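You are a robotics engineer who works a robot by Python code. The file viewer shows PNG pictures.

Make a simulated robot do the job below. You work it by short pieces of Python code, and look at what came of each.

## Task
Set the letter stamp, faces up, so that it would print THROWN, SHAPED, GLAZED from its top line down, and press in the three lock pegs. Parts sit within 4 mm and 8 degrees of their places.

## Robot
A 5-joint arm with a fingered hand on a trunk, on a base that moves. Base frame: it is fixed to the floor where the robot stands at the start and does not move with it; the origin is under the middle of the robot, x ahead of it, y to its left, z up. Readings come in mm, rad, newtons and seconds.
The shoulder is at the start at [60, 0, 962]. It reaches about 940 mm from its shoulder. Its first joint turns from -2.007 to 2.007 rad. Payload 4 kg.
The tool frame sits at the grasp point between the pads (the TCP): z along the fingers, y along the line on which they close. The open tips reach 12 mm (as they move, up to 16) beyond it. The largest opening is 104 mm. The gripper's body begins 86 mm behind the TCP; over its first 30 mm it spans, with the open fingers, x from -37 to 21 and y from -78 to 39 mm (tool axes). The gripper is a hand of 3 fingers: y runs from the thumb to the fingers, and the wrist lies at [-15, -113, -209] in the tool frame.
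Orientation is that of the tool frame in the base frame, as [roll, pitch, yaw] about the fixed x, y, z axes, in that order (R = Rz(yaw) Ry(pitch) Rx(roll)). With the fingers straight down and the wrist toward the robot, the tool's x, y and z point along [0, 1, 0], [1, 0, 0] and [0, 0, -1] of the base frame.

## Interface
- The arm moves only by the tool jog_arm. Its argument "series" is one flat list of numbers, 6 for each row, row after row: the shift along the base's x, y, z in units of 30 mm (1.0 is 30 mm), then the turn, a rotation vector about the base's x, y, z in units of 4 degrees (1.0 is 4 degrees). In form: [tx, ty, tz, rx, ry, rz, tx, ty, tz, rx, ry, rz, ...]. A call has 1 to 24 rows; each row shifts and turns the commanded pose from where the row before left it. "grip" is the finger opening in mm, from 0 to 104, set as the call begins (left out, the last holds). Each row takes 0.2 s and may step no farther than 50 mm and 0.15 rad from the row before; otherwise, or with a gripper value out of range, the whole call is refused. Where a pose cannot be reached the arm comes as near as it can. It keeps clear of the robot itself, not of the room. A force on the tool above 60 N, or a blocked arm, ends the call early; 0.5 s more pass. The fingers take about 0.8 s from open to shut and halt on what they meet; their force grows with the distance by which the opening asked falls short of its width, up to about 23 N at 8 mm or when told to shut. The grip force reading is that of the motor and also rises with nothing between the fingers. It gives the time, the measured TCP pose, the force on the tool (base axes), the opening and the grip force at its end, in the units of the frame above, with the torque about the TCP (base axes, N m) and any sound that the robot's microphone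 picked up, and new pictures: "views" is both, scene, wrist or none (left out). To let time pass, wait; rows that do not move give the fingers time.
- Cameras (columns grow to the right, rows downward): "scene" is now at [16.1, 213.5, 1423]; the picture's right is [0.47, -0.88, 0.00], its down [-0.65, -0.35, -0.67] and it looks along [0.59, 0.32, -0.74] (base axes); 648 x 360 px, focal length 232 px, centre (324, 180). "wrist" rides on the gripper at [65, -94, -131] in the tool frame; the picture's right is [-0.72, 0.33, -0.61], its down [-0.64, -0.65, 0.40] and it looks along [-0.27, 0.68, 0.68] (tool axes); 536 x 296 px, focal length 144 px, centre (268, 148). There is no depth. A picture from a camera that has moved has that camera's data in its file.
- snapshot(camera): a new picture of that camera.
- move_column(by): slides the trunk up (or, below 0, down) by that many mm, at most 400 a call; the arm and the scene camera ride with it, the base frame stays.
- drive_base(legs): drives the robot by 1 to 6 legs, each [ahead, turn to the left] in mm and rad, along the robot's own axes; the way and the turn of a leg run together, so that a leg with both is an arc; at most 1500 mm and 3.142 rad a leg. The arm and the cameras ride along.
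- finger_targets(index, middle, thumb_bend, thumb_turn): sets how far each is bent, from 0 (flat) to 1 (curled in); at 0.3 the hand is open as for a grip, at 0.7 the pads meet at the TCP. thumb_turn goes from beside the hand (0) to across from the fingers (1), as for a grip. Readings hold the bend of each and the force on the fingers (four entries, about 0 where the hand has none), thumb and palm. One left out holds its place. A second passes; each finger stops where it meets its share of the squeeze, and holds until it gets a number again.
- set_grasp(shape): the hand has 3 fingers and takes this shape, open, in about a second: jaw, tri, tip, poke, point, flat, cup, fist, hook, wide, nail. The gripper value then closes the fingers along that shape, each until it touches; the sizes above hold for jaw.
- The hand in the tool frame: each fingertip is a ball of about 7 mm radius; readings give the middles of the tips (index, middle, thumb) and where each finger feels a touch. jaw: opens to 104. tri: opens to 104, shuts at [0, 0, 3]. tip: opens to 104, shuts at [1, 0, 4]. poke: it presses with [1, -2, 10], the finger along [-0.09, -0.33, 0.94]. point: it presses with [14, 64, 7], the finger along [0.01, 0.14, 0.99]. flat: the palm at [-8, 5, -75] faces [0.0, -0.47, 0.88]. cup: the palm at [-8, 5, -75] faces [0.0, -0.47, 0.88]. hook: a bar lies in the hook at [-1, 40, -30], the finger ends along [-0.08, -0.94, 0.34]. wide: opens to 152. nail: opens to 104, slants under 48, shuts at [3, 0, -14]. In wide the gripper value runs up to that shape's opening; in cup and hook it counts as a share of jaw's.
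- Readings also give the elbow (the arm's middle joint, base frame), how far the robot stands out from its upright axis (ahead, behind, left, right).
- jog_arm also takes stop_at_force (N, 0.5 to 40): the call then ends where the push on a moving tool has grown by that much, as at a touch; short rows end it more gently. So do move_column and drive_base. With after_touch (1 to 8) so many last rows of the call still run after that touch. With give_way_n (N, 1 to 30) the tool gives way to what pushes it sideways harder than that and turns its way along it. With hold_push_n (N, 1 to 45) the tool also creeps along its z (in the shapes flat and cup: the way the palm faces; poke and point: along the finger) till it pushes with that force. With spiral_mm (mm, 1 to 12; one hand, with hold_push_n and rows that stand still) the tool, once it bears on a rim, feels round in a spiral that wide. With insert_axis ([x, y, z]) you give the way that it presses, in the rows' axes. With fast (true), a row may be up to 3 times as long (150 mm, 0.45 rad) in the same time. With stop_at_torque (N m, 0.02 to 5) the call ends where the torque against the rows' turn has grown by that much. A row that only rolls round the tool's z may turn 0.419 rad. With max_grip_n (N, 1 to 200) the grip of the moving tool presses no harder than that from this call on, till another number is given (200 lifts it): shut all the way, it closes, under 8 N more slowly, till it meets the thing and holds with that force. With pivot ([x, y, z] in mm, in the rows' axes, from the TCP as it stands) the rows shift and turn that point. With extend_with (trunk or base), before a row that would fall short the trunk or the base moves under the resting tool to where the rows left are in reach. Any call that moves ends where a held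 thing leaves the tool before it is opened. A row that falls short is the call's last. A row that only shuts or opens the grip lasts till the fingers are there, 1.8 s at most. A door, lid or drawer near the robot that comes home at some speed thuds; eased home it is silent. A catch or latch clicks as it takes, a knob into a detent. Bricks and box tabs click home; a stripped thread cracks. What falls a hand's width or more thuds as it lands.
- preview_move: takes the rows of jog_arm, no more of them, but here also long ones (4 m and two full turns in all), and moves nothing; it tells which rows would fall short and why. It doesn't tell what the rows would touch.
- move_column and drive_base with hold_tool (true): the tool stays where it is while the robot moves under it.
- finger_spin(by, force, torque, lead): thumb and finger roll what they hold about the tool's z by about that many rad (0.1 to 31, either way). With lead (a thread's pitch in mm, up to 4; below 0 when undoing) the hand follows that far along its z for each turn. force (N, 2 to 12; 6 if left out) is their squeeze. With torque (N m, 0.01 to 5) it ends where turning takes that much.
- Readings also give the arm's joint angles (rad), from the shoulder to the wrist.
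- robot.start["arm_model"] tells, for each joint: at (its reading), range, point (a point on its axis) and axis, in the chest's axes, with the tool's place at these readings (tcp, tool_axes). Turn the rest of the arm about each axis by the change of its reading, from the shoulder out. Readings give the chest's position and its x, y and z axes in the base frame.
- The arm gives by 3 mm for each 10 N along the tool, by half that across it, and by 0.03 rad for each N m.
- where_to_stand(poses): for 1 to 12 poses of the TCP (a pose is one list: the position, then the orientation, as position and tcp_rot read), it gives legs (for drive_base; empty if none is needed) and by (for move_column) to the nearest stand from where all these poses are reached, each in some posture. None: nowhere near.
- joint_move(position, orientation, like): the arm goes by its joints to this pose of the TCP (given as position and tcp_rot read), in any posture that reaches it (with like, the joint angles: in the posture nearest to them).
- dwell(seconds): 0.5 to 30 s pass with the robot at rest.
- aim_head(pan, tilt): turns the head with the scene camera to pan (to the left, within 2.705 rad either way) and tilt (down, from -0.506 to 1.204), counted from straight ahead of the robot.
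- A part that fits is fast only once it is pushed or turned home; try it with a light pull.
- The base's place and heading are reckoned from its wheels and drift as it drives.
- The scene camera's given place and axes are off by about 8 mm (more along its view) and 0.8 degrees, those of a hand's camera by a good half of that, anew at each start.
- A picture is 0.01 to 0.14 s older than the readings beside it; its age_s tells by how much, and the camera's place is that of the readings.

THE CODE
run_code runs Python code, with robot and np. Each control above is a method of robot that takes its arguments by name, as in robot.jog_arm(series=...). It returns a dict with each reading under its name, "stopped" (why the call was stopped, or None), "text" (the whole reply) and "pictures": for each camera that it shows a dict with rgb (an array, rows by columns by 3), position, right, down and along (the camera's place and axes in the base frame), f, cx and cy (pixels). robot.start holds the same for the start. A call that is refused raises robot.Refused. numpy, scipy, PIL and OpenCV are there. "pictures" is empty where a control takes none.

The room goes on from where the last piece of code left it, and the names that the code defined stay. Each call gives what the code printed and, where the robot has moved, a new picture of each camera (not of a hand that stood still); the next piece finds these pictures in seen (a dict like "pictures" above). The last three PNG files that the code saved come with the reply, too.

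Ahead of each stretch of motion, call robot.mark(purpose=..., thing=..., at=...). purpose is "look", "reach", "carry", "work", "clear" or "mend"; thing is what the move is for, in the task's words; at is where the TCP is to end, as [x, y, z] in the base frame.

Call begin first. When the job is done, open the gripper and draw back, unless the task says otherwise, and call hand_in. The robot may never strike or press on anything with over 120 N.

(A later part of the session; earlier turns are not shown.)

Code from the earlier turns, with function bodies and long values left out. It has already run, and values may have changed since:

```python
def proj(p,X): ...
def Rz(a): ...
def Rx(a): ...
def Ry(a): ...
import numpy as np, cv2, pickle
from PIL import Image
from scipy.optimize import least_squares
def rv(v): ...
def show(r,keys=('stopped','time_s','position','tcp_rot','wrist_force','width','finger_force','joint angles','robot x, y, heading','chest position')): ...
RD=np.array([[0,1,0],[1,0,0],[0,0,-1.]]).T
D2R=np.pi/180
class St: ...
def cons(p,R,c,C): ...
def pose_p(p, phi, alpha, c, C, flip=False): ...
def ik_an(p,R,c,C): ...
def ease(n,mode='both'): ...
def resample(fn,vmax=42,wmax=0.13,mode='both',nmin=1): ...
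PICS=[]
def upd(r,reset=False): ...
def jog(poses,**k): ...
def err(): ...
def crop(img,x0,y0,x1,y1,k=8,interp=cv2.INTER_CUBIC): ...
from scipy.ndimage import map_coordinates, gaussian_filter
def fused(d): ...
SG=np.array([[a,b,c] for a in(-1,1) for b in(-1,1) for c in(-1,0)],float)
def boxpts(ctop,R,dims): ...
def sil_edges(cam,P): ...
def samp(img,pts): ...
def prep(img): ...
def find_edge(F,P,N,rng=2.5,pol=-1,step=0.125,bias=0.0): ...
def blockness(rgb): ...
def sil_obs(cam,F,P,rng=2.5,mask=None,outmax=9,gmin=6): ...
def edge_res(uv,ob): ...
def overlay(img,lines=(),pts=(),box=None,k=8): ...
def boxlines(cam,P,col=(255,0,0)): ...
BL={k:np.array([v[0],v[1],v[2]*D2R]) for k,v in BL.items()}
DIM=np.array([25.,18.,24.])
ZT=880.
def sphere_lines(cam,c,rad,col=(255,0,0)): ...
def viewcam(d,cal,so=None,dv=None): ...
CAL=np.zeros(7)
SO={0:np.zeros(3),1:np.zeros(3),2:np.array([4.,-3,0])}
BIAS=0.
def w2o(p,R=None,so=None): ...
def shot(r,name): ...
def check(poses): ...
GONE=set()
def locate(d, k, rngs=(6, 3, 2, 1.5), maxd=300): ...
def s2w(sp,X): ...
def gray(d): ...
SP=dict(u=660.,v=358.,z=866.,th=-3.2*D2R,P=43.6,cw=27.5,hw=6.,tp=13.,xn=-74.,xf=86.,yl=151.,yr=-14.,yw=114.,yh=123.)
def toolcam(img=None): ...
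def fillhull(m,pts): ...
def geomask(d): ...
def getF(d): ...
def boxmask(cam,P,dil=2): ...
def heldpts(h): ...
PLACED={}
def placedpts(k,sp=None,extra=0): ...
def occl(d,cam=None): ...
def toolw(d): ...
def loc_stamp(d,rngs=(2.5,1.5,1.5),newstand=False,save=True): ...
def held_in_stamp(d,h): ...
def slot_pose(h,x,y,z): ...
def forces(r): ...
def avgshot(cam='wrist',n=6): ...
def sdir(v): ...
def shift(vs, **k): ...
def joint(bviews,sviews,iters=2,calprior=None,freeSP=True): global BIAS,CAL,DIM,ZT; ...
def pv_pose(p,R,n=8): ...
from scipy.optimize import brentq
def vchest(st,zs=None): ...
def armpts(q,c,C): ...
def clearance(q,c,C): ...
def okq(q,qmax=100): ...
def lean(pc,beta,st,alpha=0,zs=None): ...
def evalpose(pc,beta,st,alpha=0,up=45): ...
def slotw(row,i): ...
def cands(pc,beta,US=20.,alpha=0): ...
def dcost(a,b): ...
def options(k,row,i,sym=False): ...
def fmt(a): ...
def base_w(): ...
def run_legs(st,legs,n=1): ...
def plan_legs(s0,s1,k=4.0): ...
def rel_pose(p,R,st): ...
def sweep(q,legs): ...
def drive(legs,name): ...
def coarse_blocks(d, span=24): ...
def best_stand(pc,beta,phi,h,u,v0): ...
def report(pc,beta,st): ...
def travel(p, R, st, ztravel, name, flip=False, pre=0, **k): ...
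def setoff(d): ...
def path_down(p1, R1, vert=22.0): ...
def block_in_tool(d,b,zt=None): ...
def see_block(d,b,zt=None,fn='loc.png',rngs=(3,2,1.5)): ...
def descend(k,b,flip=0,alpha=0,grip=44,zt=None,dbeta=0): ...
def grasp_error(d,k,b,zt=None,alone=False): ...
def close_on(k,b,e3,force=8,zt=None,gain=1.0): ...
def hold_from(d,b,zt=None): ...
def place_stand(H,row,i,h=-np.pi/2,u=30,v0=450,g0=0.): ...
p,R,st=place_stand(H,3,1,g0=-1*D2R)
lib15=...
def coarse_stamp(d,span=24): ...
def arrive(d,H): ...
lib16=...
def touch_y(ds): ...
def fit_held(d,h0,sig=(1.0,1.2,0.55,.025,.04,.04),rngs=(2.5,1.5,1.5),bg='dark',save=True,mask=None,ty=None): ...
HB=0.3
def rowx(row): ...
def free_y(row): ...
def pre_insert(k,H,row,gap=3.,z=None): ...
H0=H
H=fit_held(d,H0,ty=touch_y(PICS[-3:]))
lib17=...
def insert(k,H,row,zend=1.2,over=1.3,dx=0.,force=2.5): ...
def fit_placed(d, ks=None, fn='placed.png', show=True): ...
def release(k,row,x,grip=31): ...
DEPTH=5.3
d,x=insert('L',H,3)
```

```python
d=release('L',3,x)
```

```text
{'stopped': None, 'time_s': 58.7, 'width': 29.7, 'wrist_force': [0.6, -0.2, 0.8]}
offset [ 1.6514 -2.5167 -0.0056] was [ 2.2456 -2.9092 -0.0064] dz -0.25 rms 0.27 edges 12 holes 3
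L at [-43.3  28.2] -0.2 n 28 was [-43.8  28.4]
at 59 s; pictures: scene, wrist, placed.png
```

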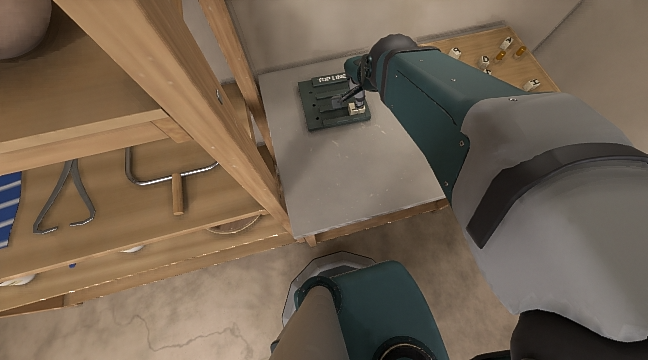

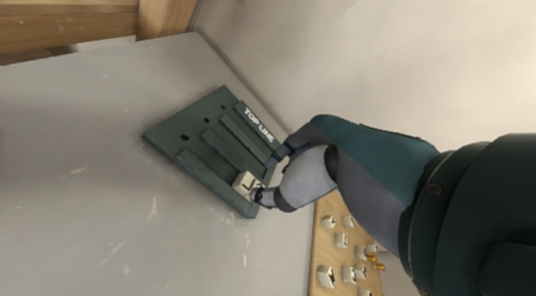

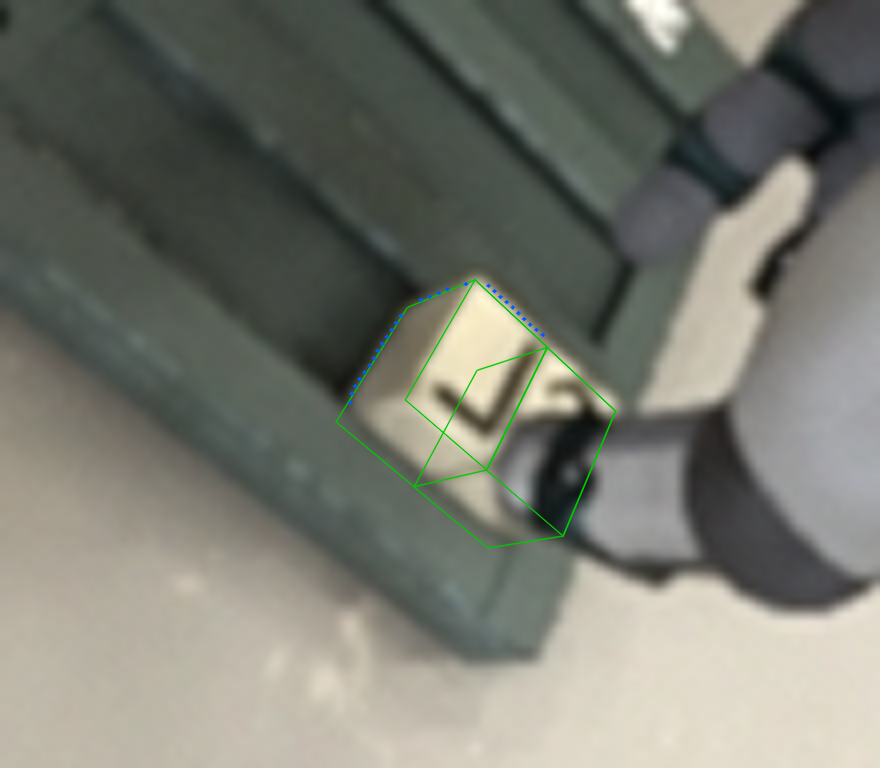

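```python
b=BL['A2']
for zs in(1100,1150):
  for h in(-60,-50,-40):
    for v in(260,300,340,380):
        st=(35,v,h*D2R);c,C=vchest(st,zs);o=[]
        for pc,be in((np.r_[b[:2],ZT-5],b[2]+np.pi),(slotw(3,2),SP['th']+np.pi)):
            p,R,ph=lean(pc,be,st,zs=zs);q=ik_an(p,R,c,C);q2=ik_an(p+[0,0,40],R,c,C)
            o.append((round(ph/D2R,1),None if q is None or q2 is None else (q.round(2).tolist(),q2[[2,3]].round(2).tolist(),round(clearance(q,c,C)))))
        print(zs,h,v,o)
```

```text
1100 -60 260 [(25.5, ([-0.88, 0.68, 1.88, -0.19, 0.67], [1.89, -0.11], 106)), (21.9, None)]
1100 -60 300 [(21.9, ([-0.82, 0.7, 1.83, -0.12, 0.59], [1.83, -0.04], 104)), (18.1, None)]
1100 -60 340 [(18.6, ([-0.76, 0.71, 1.77, -0.06, 0.51], [1.77, 0.02], 102)), (14.4, ([-1.31, 1.34, 0.49, 2.0, -2.74], [0.48, 2.06], 32))]
1100 -60 380 [(15.7, ([-0.7, 0.74, 1.71, 0.0, 0.44], [1.71, 0.08], 101)), (10.8, ([-1.24, 1.23, 0.69, 1.89, -2.83], [0.68, 1.95], 32))]
1100 -50 260 [(24.8, ([-0.69, 0.67, 1.91, -0.19, 0.65], [1.91, -0.11], 106)), (21.7, None)]
1100 -50 300 [(21.2, ([-0.63, 0.68, 1.85, -0.12, 0.57], [1.86, -0.04], 104)), (17.8, ([-1.2, 1.44, 0.31, 2.1, -2.65], [0.3, 2.16], 31))]
1100 -50 340 [(17.9, ([-0.57, 0.7, 1.79, -0.06, 0.49], [1.8, 0.02], 102)), (14.1, ([-1.13, 1.26, 0.66, 1.92, -2.75], [0.65, 1.98], 32))]
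1100 -50 380 [(15.0, ([-0.51, 0.73, 1.73, -0.0, 0.42], [1.73, 0.08], 100)), (10.4, ([-1.05, 1.18, 0.79, 1.84, -2.84], [0.79, 1.9], 33))]
1100 -40 260 [(24.0, ([-0.5, 0.66, 1.92, -0.19, 0.64], [1.93, -0.11], 105)), (21.2, None)]
1100 -40 300 [(20.4, ([-0.44, 0.67, 1.87, -0.13, 0.55], [1.87, -0.04], 103)), (17.4, ([-1.02, 1.31, 0.57, 1.97, -2.66], [0.56, 2.03], 31))]
1100 -40 340 [(17.2, ([-0.38, 0.69, 1.81, -0.06, 0.48], [1.81, 0.02], 101)), (13.6, ([-0.94, 1.2, 0.77, 1.86, -2.76], [0.76, 1.92], 32))]
1100 -40 380 [(14.3, ([-0.33, 0.72, 1.74, -0.0, 0.4], [1.74, 0.08], 100)), (9.9, ([-0.87, 1.13, 0.88, 1.79, -2.86], [0.87, 1.86], 33))]
1150 -60 260 [(25.5, ([-0.88, 0.8, 1.86, -0.28, 0.67], [1.88, -0.21], 106)), (21.9, None)]
1150 -60 300 [(21.9, ([-0.82, 0.81, 1.81, -0.21, 0.59], [1.83, -0.14], 104)), (18.1, None)]
1150 -60 340 [(18.6, ([-0.76, 0.82, 1.75, -0.15, 0.51], [1.77, -0.08], 102)), (14.4, ([-1.31, 1.45, 0.43, 1.96, -2.74], [0.49, 1.99], 32))]
1150 -60 380 [(15.7, ([-0.7, 0.85, 1.69, -0.08, 0.44], [1.7, -0.02], 101)), (10.8, ([-1.24, 1.33, 0.65, 1.83, -2.83], [0.68, 1.88], 32))]
1150 -50 260 [(24.8, ([-0.69, 0.79, 1.88, -0.29, 0.65], [1.9, -0.21], 106)), (21.7, None)]
1150 -50 300 [(21.2, ([-0.63, 0.8, 1.83, -0.22, 0.57], [1.85, -0.14], 104)), (17.8, None)]
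1150 -50 340 [(17.9, ([-0.57, 0.81, 1.77, -0.15, 0.49], [1.79, -0.08], 102)), (14.1, ([-1.13, 1.35, 0.62, 1.86, -2.75], [0.65, 1.9], 32))]
1150 -50 380 [(15.0, ([-0.51, 0.83, 1.71, -0.09, 0.42], [1.73, -0.02], 100)), (10.4, ([-1.05, 1.27, 0.77, 1.77, -2.84], [0.79, 1.82], 33))]
1150 -40 260 [(24.0, ([-0.5, 0.78, 1.9, -0.29, 0.64], [1.92, -0.21], 105)), (21.2, None)]
1150 -40 300 [(20.4, ([-0.44, 0.79, 1.85, -0.22, 0.55], [1.87, -0.14], 103)), (17.4, ([-1.02, 1.41, 0.51, 1.93, -2.66], [0.56, 1.96], 31))]
1150 -40 340 [(17.2, ([-0.38, 0.8, 1.79, -0.15, 0.48], [1.81, -0.08], 101)), (13.6, ([-0.94, 1.29, 0.74, 1.8, -2.76], [0.76, 1.85], 32))]
1150 -40 380 [(14.3, ([-0.33, 0.83, 1.72, -0.09, 0.4], [1.74, -0.02], 100)), (9.9, ([-0.87, 1.22, 0.86, 1.73, -2.86], [0.88, 1.78], 33))]
at 59 s; pictures: none, as the robot has not moved
```

```python
robot.mark(purpose='reach',thing='letter A',at=w2o(np.r_[b[:2],ZT-1]).round().tolist())
r=robot.move_column(by=185,hold_tool=True);upd(r,True);show(r)
st=np.array([33,345,-48*D2R])
p,R,ph=report(np.r_[b[:2],ZT-DEPTH],b[2]+np.pi,st)
d=travel(p+[0,0,48],R,st,930,'A2_hover',grip=44)
coarse_blocks(d);bA=locate(d,'A2');print(base_w()/[1,1,D2R])
```

```text
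{'stopped': None, 'time_s': 61.2, 'position': [425.4, 588.5, 922.0], 'tcp_rot': [3.122, 0.103, 1.922], 'wrist_force': [0.6, 0.2, 0.8], 'width': 29.7, 'finger_force': 0.0, 'joint angles': [-1.414, 0.337, 0.0, 1.754, 0.0, 0.38, -0.166], 'robot x, y, heading': [-171.2, 506.2, -1.187], 'chest position': [-171.5, 505.6, 966.9]}
stand [ 33. 345. -48.] lean 17.5 q [-0.53  0.46  1.74  0.24  0.48] clear 102
legs [[60.0, -0.183], [60.08, 0.0], [75.573, 0.92]] sweep [102.  12.  33. 345.]
base [ 33.9 349.2 -46.7] t 69.6
coarse [19.6  2.  -2. ]
stand offset [ 1.2519 -3.7138 -0.0006] dz 0.02 rms 0.24 ['C', 'W']
[ 32.7399312  345.13039284 -46.37879053]
at 70 s; pictures: scene, wrist, loc.png
```

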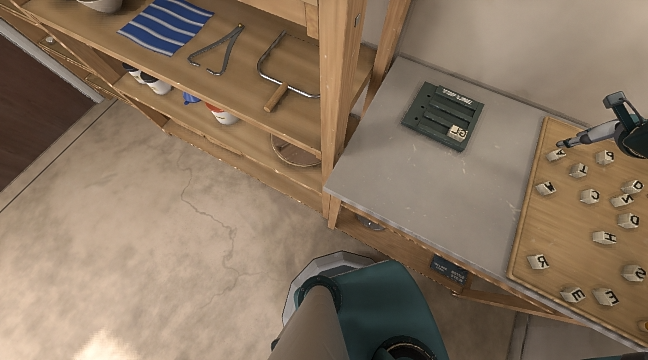

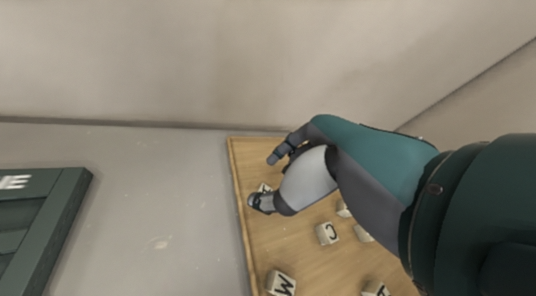

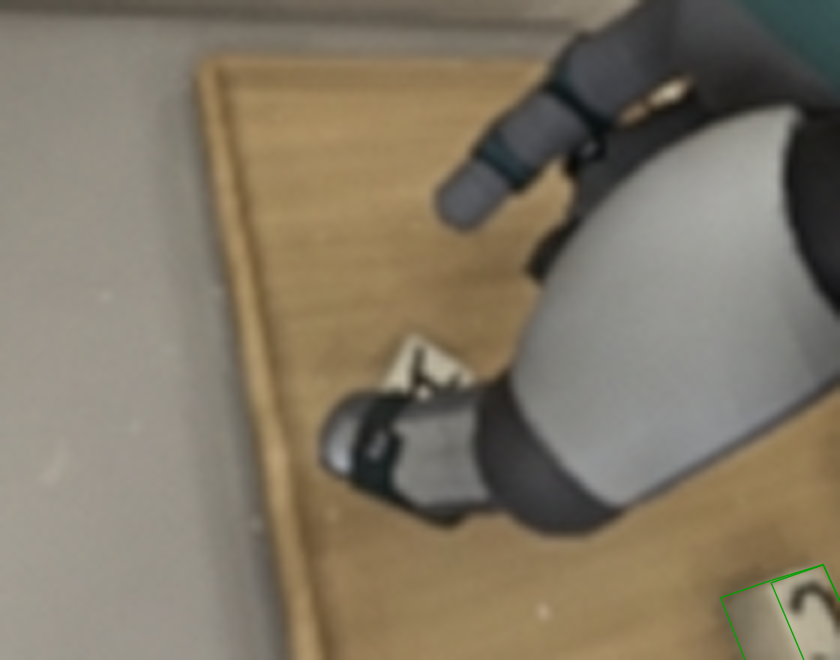

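```python
cam=viewcam(d,CAL,SO[St.stand],d['dv'])
def show_map(d,box=None,k=4,fn='a.png'):
    cam=viewcam(d,CAL,SO[d['stand']],d['dv']);L=[]
    for j,b_ in BL.items():
        P=boxpts(np.r_[b_[:2],ZT],Rz(b_[2]),DIM)
        if j not in GONE and ((P-cam['position'])@cam['along']).min()>20: L+=boxlines(cam,P,(0,170,0))
    Image.fromarray(overlay(d['pics']['wrist']['rgb'],L,[],box or (100,60,420,296),k)).save(fn)
show_map(d,(220,140,400,296),6)
```

```text
at 70 s; pictures: a.png
```

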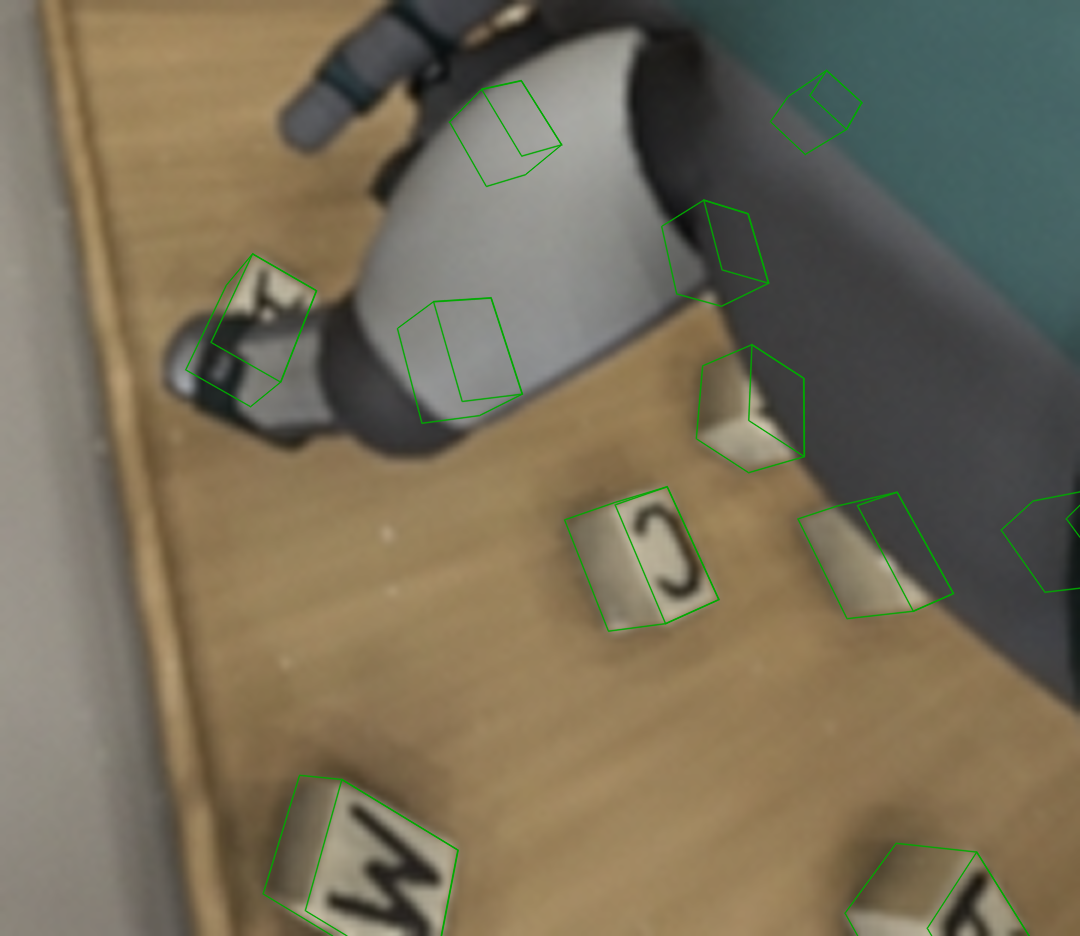

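```python
d=descend('A2',BL['A2'],flip=1)
b,e3=grasp_error(d,'A2',BL['A2'])
```

```text
read-cmd [-0.5 -0.  -2.7] [0.0007 0.0014 0.0012] fk-cmd [-0.9  0.2 -3.5] [ 0.0007 -0.0004 -0.0006]
stand offset [ 1.6241 -2.3372 -0.0016] dz 1.62 rms 0.38 ['A2', 'C']
A2 fit [679.9 139.2] 135.1 n 43 rms 0.37 map [679.5 138.8] 140.5
pinch error (along, across, up) [ 1.35 -0.9   1.24] yaw -4.8 n 42 rms 0.33
at 71 s; pictures: scene, wrist, loc.png
```

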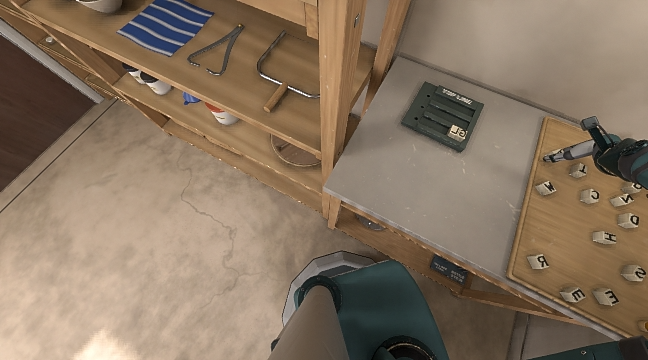

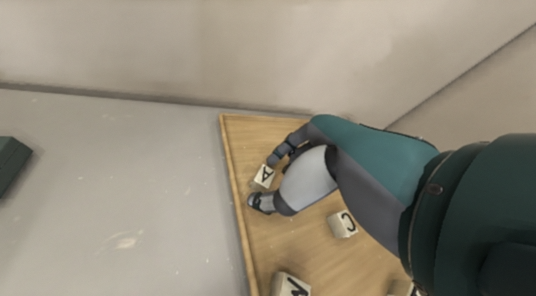

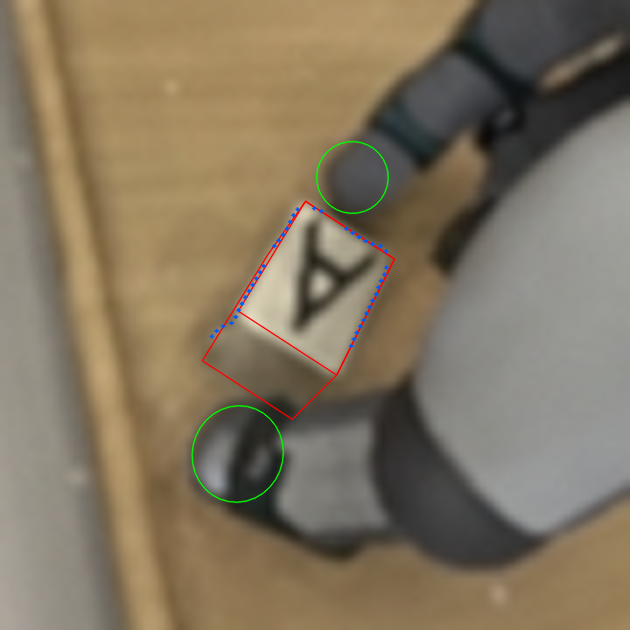

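```python
lib18=r'''
def sil_obs(cam,F,P,rng=2.5,mask=None,outmax=9,gmin=6,inner=True):
    E,uv=sil_edges(cam,P);out=[];cen=uv.mean(0)
    def line(a,b,Fi,pol,gm,om,rg):
        L=np.linalg.norm(uv[b]-uv[a])
        if L<4.0: return
        t=(uv[b]-uv[a])/L;n=np.array([t[1],-t[0]]);n=n*np.sign(n@(uv[a]-(cen if om!='in' else uv[1::2].mean(0))))
        ss=np.linspace(1.6,L-1.6,max(2,int(L-2.2)));Q=uv[a]+ss[:,None]*t;N=np.tile(n,(len(ss),1))
        X,g,ok=find_edge(Fi,Q,N,rg,pol=pol)
        ok&=(g>gm)&(X[:,0]>3)&(X[:,0]<F.shape[1]-3)&(X[:,1]>3)&(X[:,1]<F.shape[0]-3)
        if om not in(None,'in'): ok&=samp(F,X+2.2*N)<om
        if mask is not None: ok&=~mask[np.clip(X[:,1].astype(int),0,F.shape[0]-1),np.clip(X[:,0].astype(int),0,F.shape[1]-1)]
        if om=='in' and ok.sum()<4: return
        for x in X[ok]: out.append((a,b,x[0],x[1],np.sign(n@np.array([t[1],-t[0]]))))
    for a,b in E:
        if a%2==0 and b%2==0:   # a bottom edge: how wide is its side face?
            t=uv[b]-uv[a];t=t/np.linalg.norm(t);w=abs(np.cross(np.r_[t,0],np.r_[(uv[a+1]+uv[b+1])/2-uv[a],0])[2])
            if w<0.7: line(a+1,b+1,F,-1,gmin,outmax,rng);continue
            if inner and rng<=2.0 and cam.get('rgb') is not None and w>2.0:
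                if 'LUM' not in cam: cam['LUM']=lum(cam['rgb'])
                line(a+1,b+1,cam['LUM'],-1,14,'in',1.3)
            if w<3.0: continue
        line(a,b,F,-1,gmin,outmax,rng)
    return np.array(out).reshape(-1,5)
_LUM={}
def lum(rgb):
    if id(rgb) not in _LUM: _LUM[id(rgb)]=(rgb,prep(rgb.astype(float).mean(2)))
    return _LUM[id(rgb)][1]
'''
open('lib18.py','w').write(lib18);exec(lib18)
print(d['r']['chest position'],PICS[-2]['r']['chest position'],d['cmd'][0],d['fp'][0],fused(d)[2])
b,e3=grasp_error(d,'A2',BL['A2'])
show_map(d,(220,140,400,296),6)
```

```text
[-99.1, 335.6, 965.6] [-99.1, 335.6, 965.6] [579.16574773 380.33303291 879.96481827] [578.64317207 380.67321636 877.11803434] [array([578.7, 380.3, 877.3]), array([578.24865877, 380.51812764, 876.45481095]), array([578.98085745, 381.20152145, 877.59929207])]
stand offset [ 1.9809 -2.5742 -0.0047] dz 1.79 rms 0.37 ['A2', 'C']
A2 fit [679.9 139.1] 136.0 n 56 rms 0.24 map [679.5 138.8] 140.5
pinch error (along, across, up) [ 0.76 -0.66  1.07] yaw -4.3 n 57 rms 0.26
at 71 s; pictures: loc.png, a.png
```

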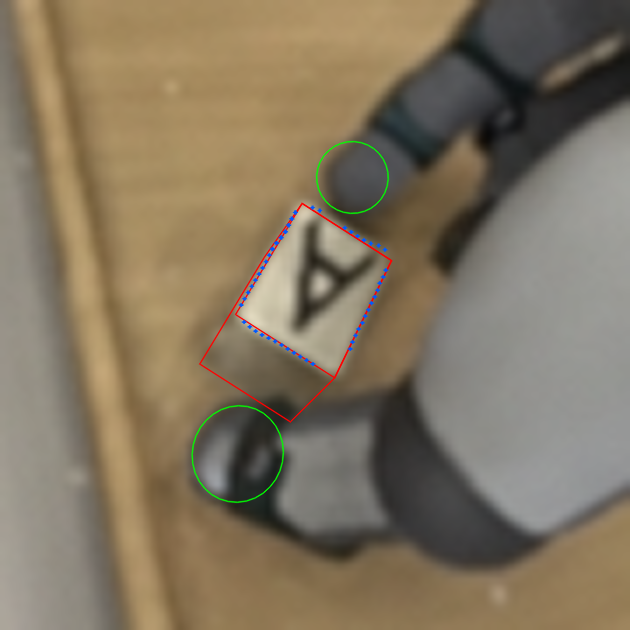

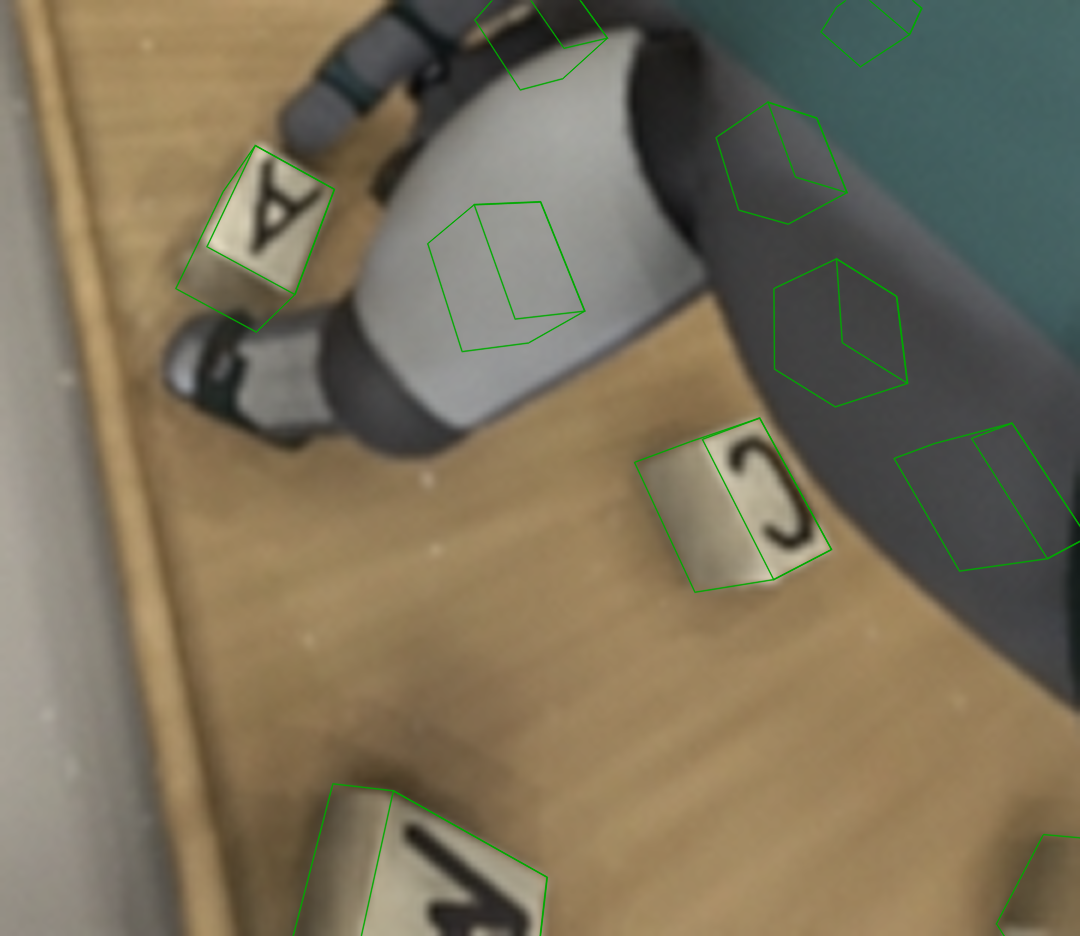

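```python
def visible(cam,m,k):
    b=BL[k];X=np.r_[b[:2],ZT-10];uv=proj(cam,X)
    return (X-cam['position'])@cam['along']>30 and 4<uv[0]<532 and 4<uv[1]<294 and not m[int(uv[1]),int(uv[0])]
BL['A2'][2]=136*D2R
b,e3=grasp_error(d,'A2',BL['A2'])
dh=PICS[-2];so=SO[St.stand].copy();locate(dh,'W');print(dh['dv']);SO[St.stand]=so
```

```text
stand offset [ 1.806  -3.2795 -0.0041] dz 1.19 rms 0.29 ['A2', 'C', 'W']
A2 fit [679.5 138.7] 136.0 n 56 rms 0.23 map [679.5 138.8] 136.0
pinch error (along, across, up) [ 0.41 -0.57  1.67] yaw -4.3 n 56 rms 0.25
stand offset [ 1.3549 -3.4707 -0.0018] dz 0.85 rms 0.32 ['C', 'W']
W fit [575.4 145.6] 50.0 n 57 rms 0.14 map [575.5 145.7] 48.6
[ 0.          0.          0.85425309 -0.00003131 -0.00008036  0.        ]
at 71 s; pictures: loc.png
```

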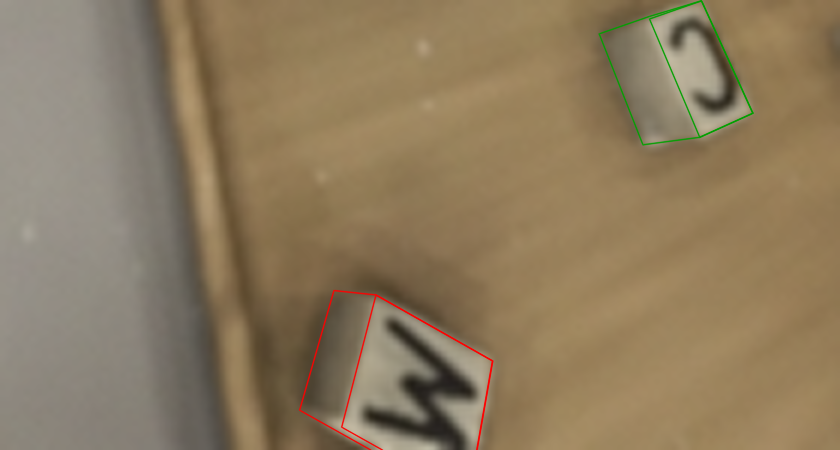

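```python
d=close_on('A2',b,e3,gain=0.9);err()
H=hold_from(d,b);print(H)
zs=St.c[2]+185
c,C=vchest(base_w(),zs)
def flipcheck(H,row,i,c,C):
    pos=s2w(SP,[rowx(row),9.5+19*i,0])
    mk=lambda g:(lambda R:(pos-R@H[0],R))(Rz(SP['th'])@Rx(g)@H[1].T)
    g=brentq(lambda g:cons(*mk(g),c,C),-.5,.5);p,R=mk(g)
    for up in(0,40,70):
        q=ik_an(p+[0,0,up],R,c,C);print('tilt',round(g/D2R,1),'up',up,None if q is None else (q.round(2),round(clearance(q,c,C))))
    return p,R
p,R=flipcheck(H,3,2,c,C)
```

```text
width 28.6 forces [0.0, 0.0, 0.0, 0.1, 0.0, 0.0] touch None F [0.1, -0.3, -0.6]
read-cmd [-0.2 -1.6  1.1] [0.0009 0.     0.0019] fk-cmd [-0.1  1.2 -0.2] [ 0.0016  0.0002 -0.0001]
top in tool [ 1.96 -2.51 -1.86] n 37 rms 0.19 axes [ 0.07  -0.997  0.022]
(array([-4.38382014, -2.5223784 , 18.39165178]), array([[ 0.07046382, -0.95171391,  0.29879002],
       [-0.99727936, -0.07371374,  0.000394  ],
       [ 0.02164995, -0.29800489, -0.9543188 ]]))
tilt 8.2 up 0 (array([-1.04,  1.25,  0.79,  1.75, -2.88]), 39)
tilt 8.2 up 40 (array([-1.04,  1.18,  0.81,  1.8 , -2.88]), 39)
tilt 8.2 up 70 (array([-1.04,  1.14,  0.81,  1.84, -2.88]), 39)
at 72 s; pictures: scene, wrist, grip.png
```

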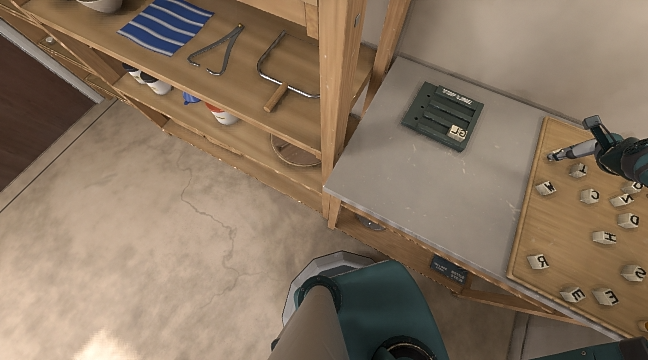

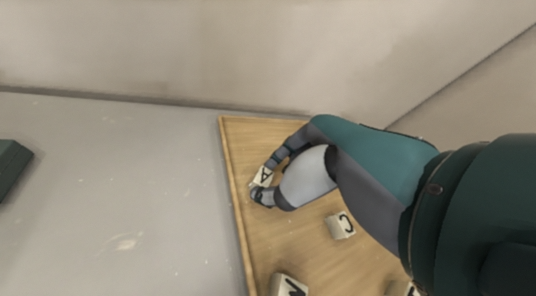

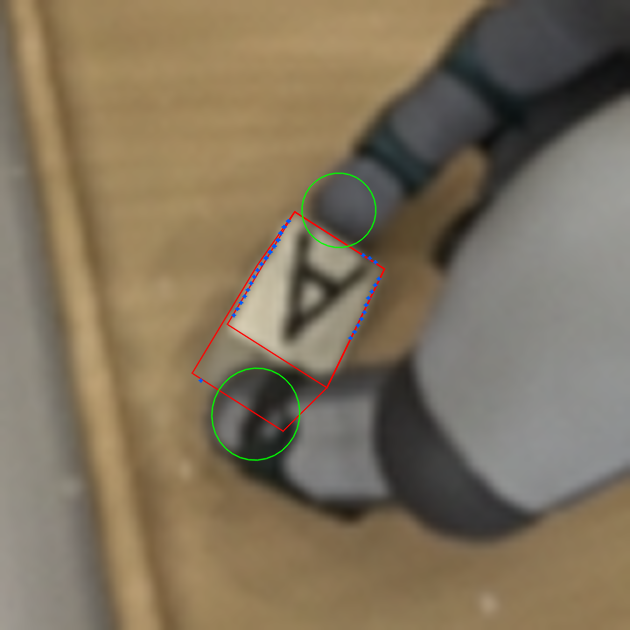

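```python
r=upd(robot.jog_arm(series=[0]*6,grip=0,max_grip_n=3,views='wrist'));dz=d['dv'][2];d=shot(r,'A2_grip2');d['dv'][2]=1.0
print(r['time_s'],'width',r['width'],r['finger forces'],r.get('touch'),r['wrist_force'],r.get('mean force'))
H=hold_from(d,b);print(H);bA=see_block(d,b)[0];print(bA[:2],bA[2]/D2R)
p,R=flipcheck(H,3,2,c,C)
```

```text
72.3 width 22.6 [4.8, 0.1, 0.0, 0.0, 4.8, 0.1] [[-0.3, 12.6, 3.8], None, [0.3, -14.4, 2.7]] [-0.4, -1.1, -0.2] [-0.16, -0.08, 0.16]
top in tool [ 1.77 -2.47 -1.51] n 18 rms 0.23 axes [ 0.058 -0.998  0.018]
(array([-4.57428652, -2.47621365, 18.739176  ]), array([[ 0.05766423, -0.95258503,  0.29875842],
       [-0.99817798, -0.06033783,  0.00027531],
       [ 0.01776418, -0.29822995, -0.95432873]]))
[678.37782228 138.56429488] 136.84119893605413
tilt 7.5 up 0 (array([-1.04,  1.26,  0.77,  1.76, -2.86]), 38)
tilt 7.5 up 40 (array([-1.04,  1.19,  0.8 ,  1.81, -2.86]), 38)
tilt 7.5 up 70 (array([-1.04,  1.15,  0.8 ,  1.85, -2.86]), 38)
at 72 s; pictures: scene, wrist, grip.png, loc.png
```

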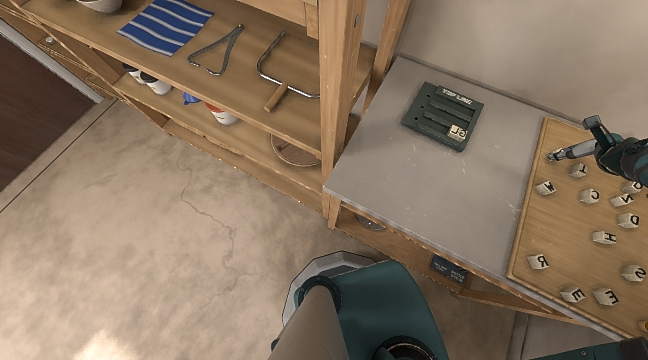

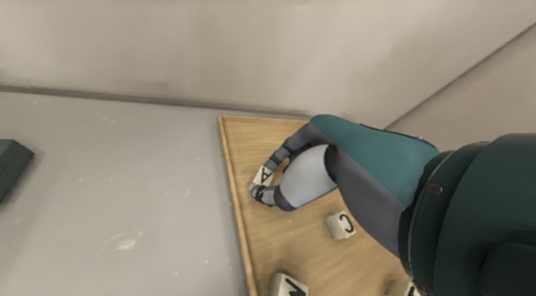

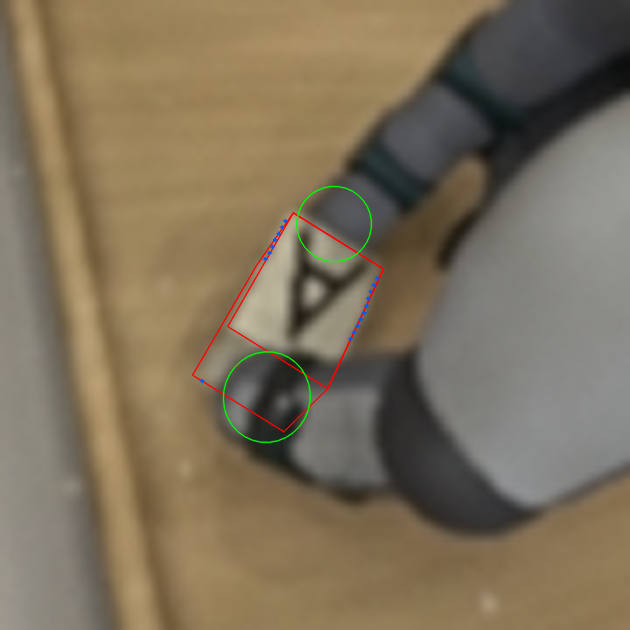

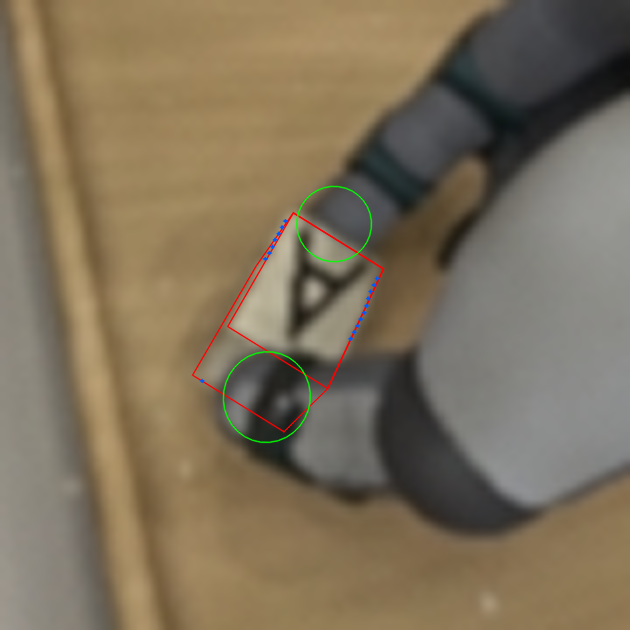

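```python
lib19=r'''
def lean_now():
    y=St.R[:,1];al=-np.arcsin(y[2]);b0=np.arctan2(y[1],y[0]);M=(Rz(b0)@Ry(al)).T@St.R@RD.T
    return np.arctan2(M[2,1],M[1,1]),al,b0
def twist_poses(phi1,pin,press=0.8,step=3.*D2R,flip=False):
    ph0,al,b0=lean_now();pc=St.p+St.R@pin-[0,0,press];n=int(np.ceil(abs(phi1-ph0)/step));poses=[(St.p-[0,0,press],St.R.copy())]
    for t in ease(n+1 if n>3 else n):
        p=poses[-1][0]
        for i in range(3):
            R,_=pose_p(p,ph0+(phi1-ph0)*t,al,St.c,St.C,flip);p=pc-R@pin
        poses.append((p,R))
    return poses
def fit_tilted(d,b,zt=None,fn='grip.png'):
    # block on the board, free to lean about its own long axis
    zt=ZT if zt is None else zt;cam=viewcam(d,CAL,SO[d['stand']],d['dv']);F,m=getF(d)
    def mk(x):
        R=Rz(x[2])@Rx(x[3]);bot=np.r_[x[:2],zt-DIM[2]+abs(np.sin(x[3]))*9.5];return bot,R
    P=lambda x:boxpts(mk(x)[0]+mk(x)[1]@[0,0,DIM[2]],mk(x)[1],DIM)
    x=np.r_[b,0.];x0=x.copy()
    for rng in(3,2,1.5,1.5):
        ob=sil_obs(cam,F,P(x),rng,m)
        o=least_squares(lambda z:np.r_[edge_res(proj(cam,P(z)),ob),(z-x0)*[.1,.1,3,2]],x,loss='soft_l1',f_scale=.3,x_scale=[1,1,.05,.05]);x=o.x
    print('block',x[:2].round(1),'yaw',round(x[2]/D2R,1),'lean',round(x[3]/D2R,1),'n',len(ob),'rms',np.sqrt(np.mean(o.fun**2)).round(2))
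    Image.fromarray(overlay(d['pics']['wrist']['rgb'],boxlines(cam,P(x)),ob[:,2:4],(225,140,305,220),9)).save(fn)
    p,R=toolw(d);bot,Rb=mk(x);return x,(R.T@(bot-p),R.T@Rb)
'''
open('lib19.py','w').write(lib19);exec(lib19)
ph0,al,b0=lean_now();print(ph0/D2R,al/D2R)
robot.mark(purpose='work',thing='letter A',at=St.p.round().tolist())
poses=twist_poses(ph0-7.8*D2R,np.array([0,-.9,3.3]));print(len(poses))
yaw=np.arctan2(poses[-1][1][1,1],poses[-1][1][0,1])-b0;print(yaw/D2R)
assert check(poses)
r=jog(poses,views='wrist');err();d=shot(r,'A2_twist');d['dv'][2]=1.0
print(r['time_s'],'width',r['width'],r['finger forces'],r.get('touch'),r['wrist_force'],r['moment'])
x,H2=fit_tilted(d,np.r_[bA[:2],bA[2]+yaw]);print(H2)
```

```text
17.313444081123887 -0.04313210348344264
4
9.734361826370163
read-cmd [ 1.1 -0.7  2.1] [ 0.0004 -0.0039 -0.0016] fk-cmd [ 0.5 -0.6  0.8] [ 0.0005 -0.002  -0.0016]
73.4 width 19.9 [3.7, 0.1, 0.0, 0.0, 3.3, 0.0] [[0.2, 12.8, 4.1], None, [-0.8, -14.1, 3.2]] [0.6, 0.9, 1.0] [-0.01, -0.03, -0.01]
block [677.8 134.9] yaw 145.9 lean 9.7 n 19 rms 0.27
(array([-4.98638447, -2.03574323, 18.47835778]), array([[ 0.06916713, -0.9417444 ,  0.32914038],
       [-0.9975708 , -0.06802736,  0.01499277],
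       [ 0.00827119, -0.32937784, -0.94416197]]))
at 73 s; pictures: scene, wrist, grip.png
```

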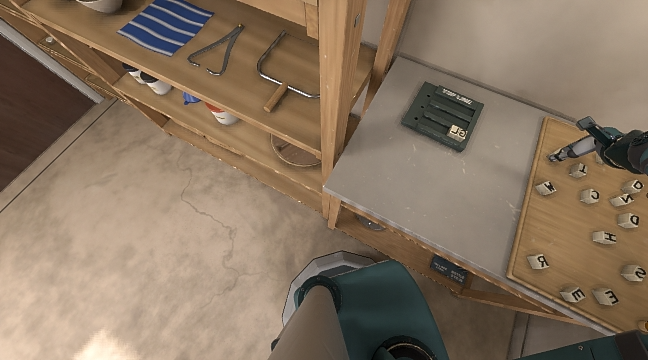

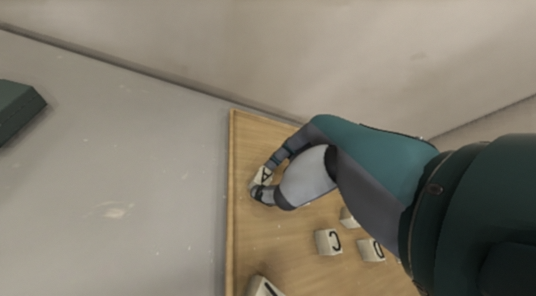

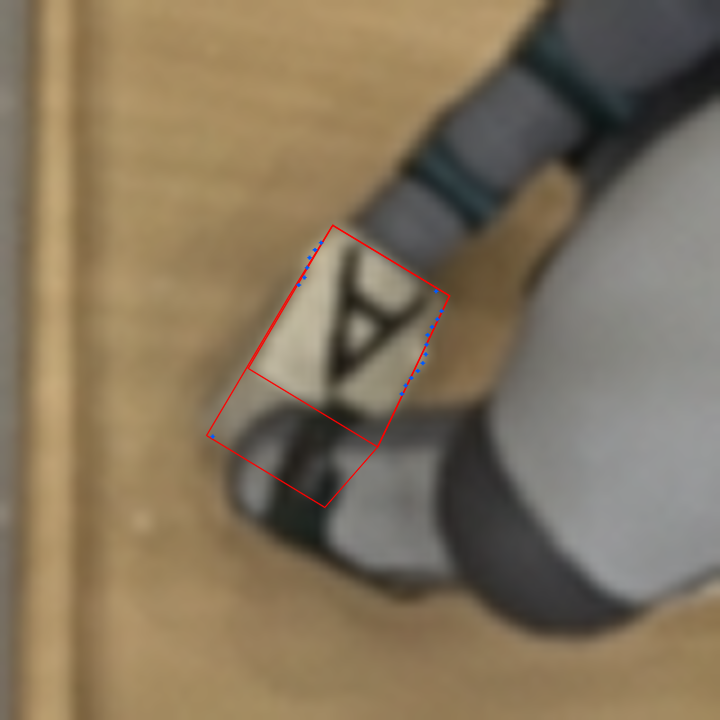

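```python
poses=[(St.p-[0,0,z],St.R.copy()) for z in(1.2,2.4,3.2)]
r=jog(poses,stop_at_force=4,views='wrist');d=shot(r,'A2_twist2');d['dv'][2]=1.0
print(r['time_s'],r['position'],'width',r['width'],r['finger forces'],r.get('touch'),r['wrist_force'],r['moment'])
def enh(rgb): return np.clip((rgb.astype(float)-40)*1.6,0,255).astype(np.uint8)
Image.fromarray(np.hstack([crop(enh(q['pics']['wrist']['rgb']),238,155,288,205,9) for q in PICS[-3:]])).save('a.png')
print([q['fp'][0].round(1) for q in PICS[-3:]])
```

```text
74.4 [581.6, 379.3, 878.3] width 19.6 [3.5, 0.1, 0.1, 0.0, 4.0, 0.0] [[-0.3, 12.6, 3.5], None, [0.5, -13.7, 3.7]] [0.0, 0.2, 3.5] [-0.01, 0.02, 0.02]
[array([578.9, 379.4, 879.1]), array([580. , 379.3, 880.5]), array([581.1, 380.2, 879.1])]
at 74 s; pictures: scene, wrist, a.png
```

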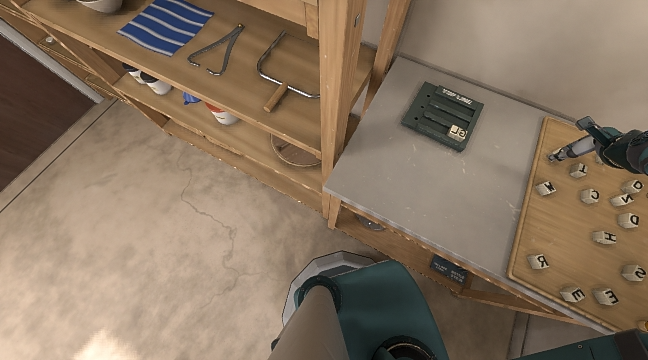

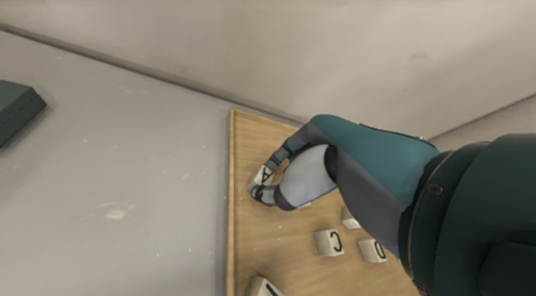

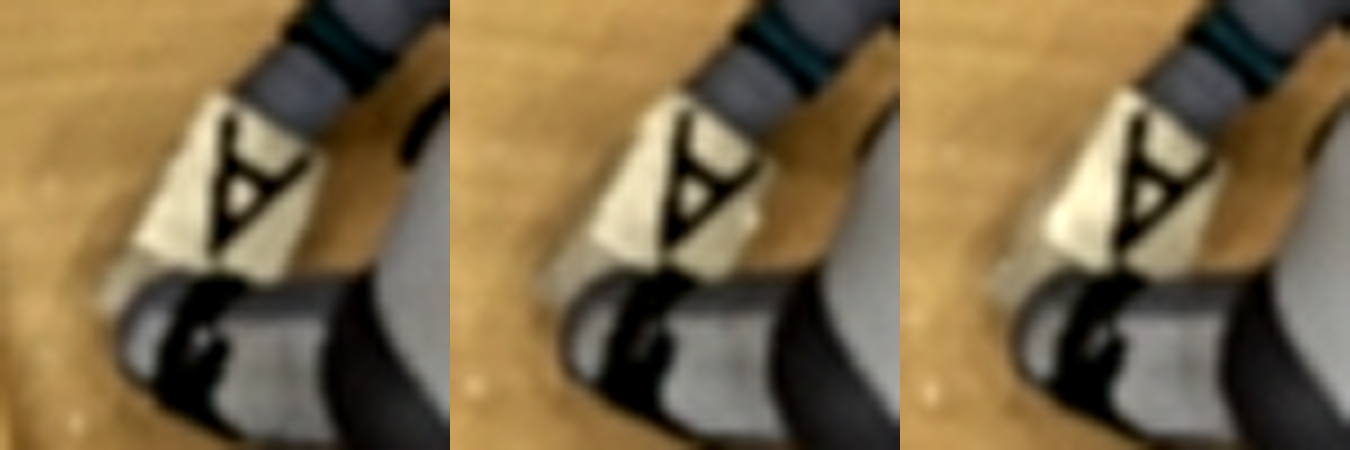

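```python
r=jog([(St.p+[0,0,0.8],St.R.copy())]*2,grip=0,max_grip_n=8,views='wrist');d=shot(r,'A2_firm');d['dv'][2]=1.0
print(r['time_s'],r['position'],'width',r['width'],r['finger forces'],r.get('touch'),r['wrist_force'])
b=np.r_[bA[:2],bA[2]+yaw];BL['A2']=b
b2=see_block(d,b)[0];print(b2[:2],b2[2]/D2R)
H=hold_from(d,b2);print(H)
p,R=flipcheck(H,3,2,c,C)
```

```text
75.1 [580.5, 380.6, 878.5] width 21.7 [8.5, 0.0, 0.0, 0.0, 8.3, 0.0] [[1.0, 11.8, 4.5], None, [-0.4, -14.2, 3.4]] [-0.2, -0.5, 1.9]
[680.15242372 138.80156602] 146.62638937136572
top in tool [ 1.48 -1.91 -2.03] n 36 rms 0.38 axes [ 0.043 -0.999  0.004]
(array([-2.10041011, -1.98125373, 18.8848505 ]), array([[ 0.0428389 , -0.98474651,  0.16863907],
       [-0.99907354, -0.04291833,  0.00317564],
       [ 0.00411051, -0.16861887, -0.98567275]]))
tilt -1.4 up 0 (array([-1.05,  1.3 ,  0.71,  1.8 , -2.83]), 34)
tilt -1.4 up 40 (array([-1.05,  1.22,  0.74,  1.85, -2.83]), 34)
tilt -1.4 up 70 (array([-1.05,  1.18,  0.75,  1.89, -2.83]), 34)
at 75 s; pictures: scene, wrist, loc.png, grip.png
```

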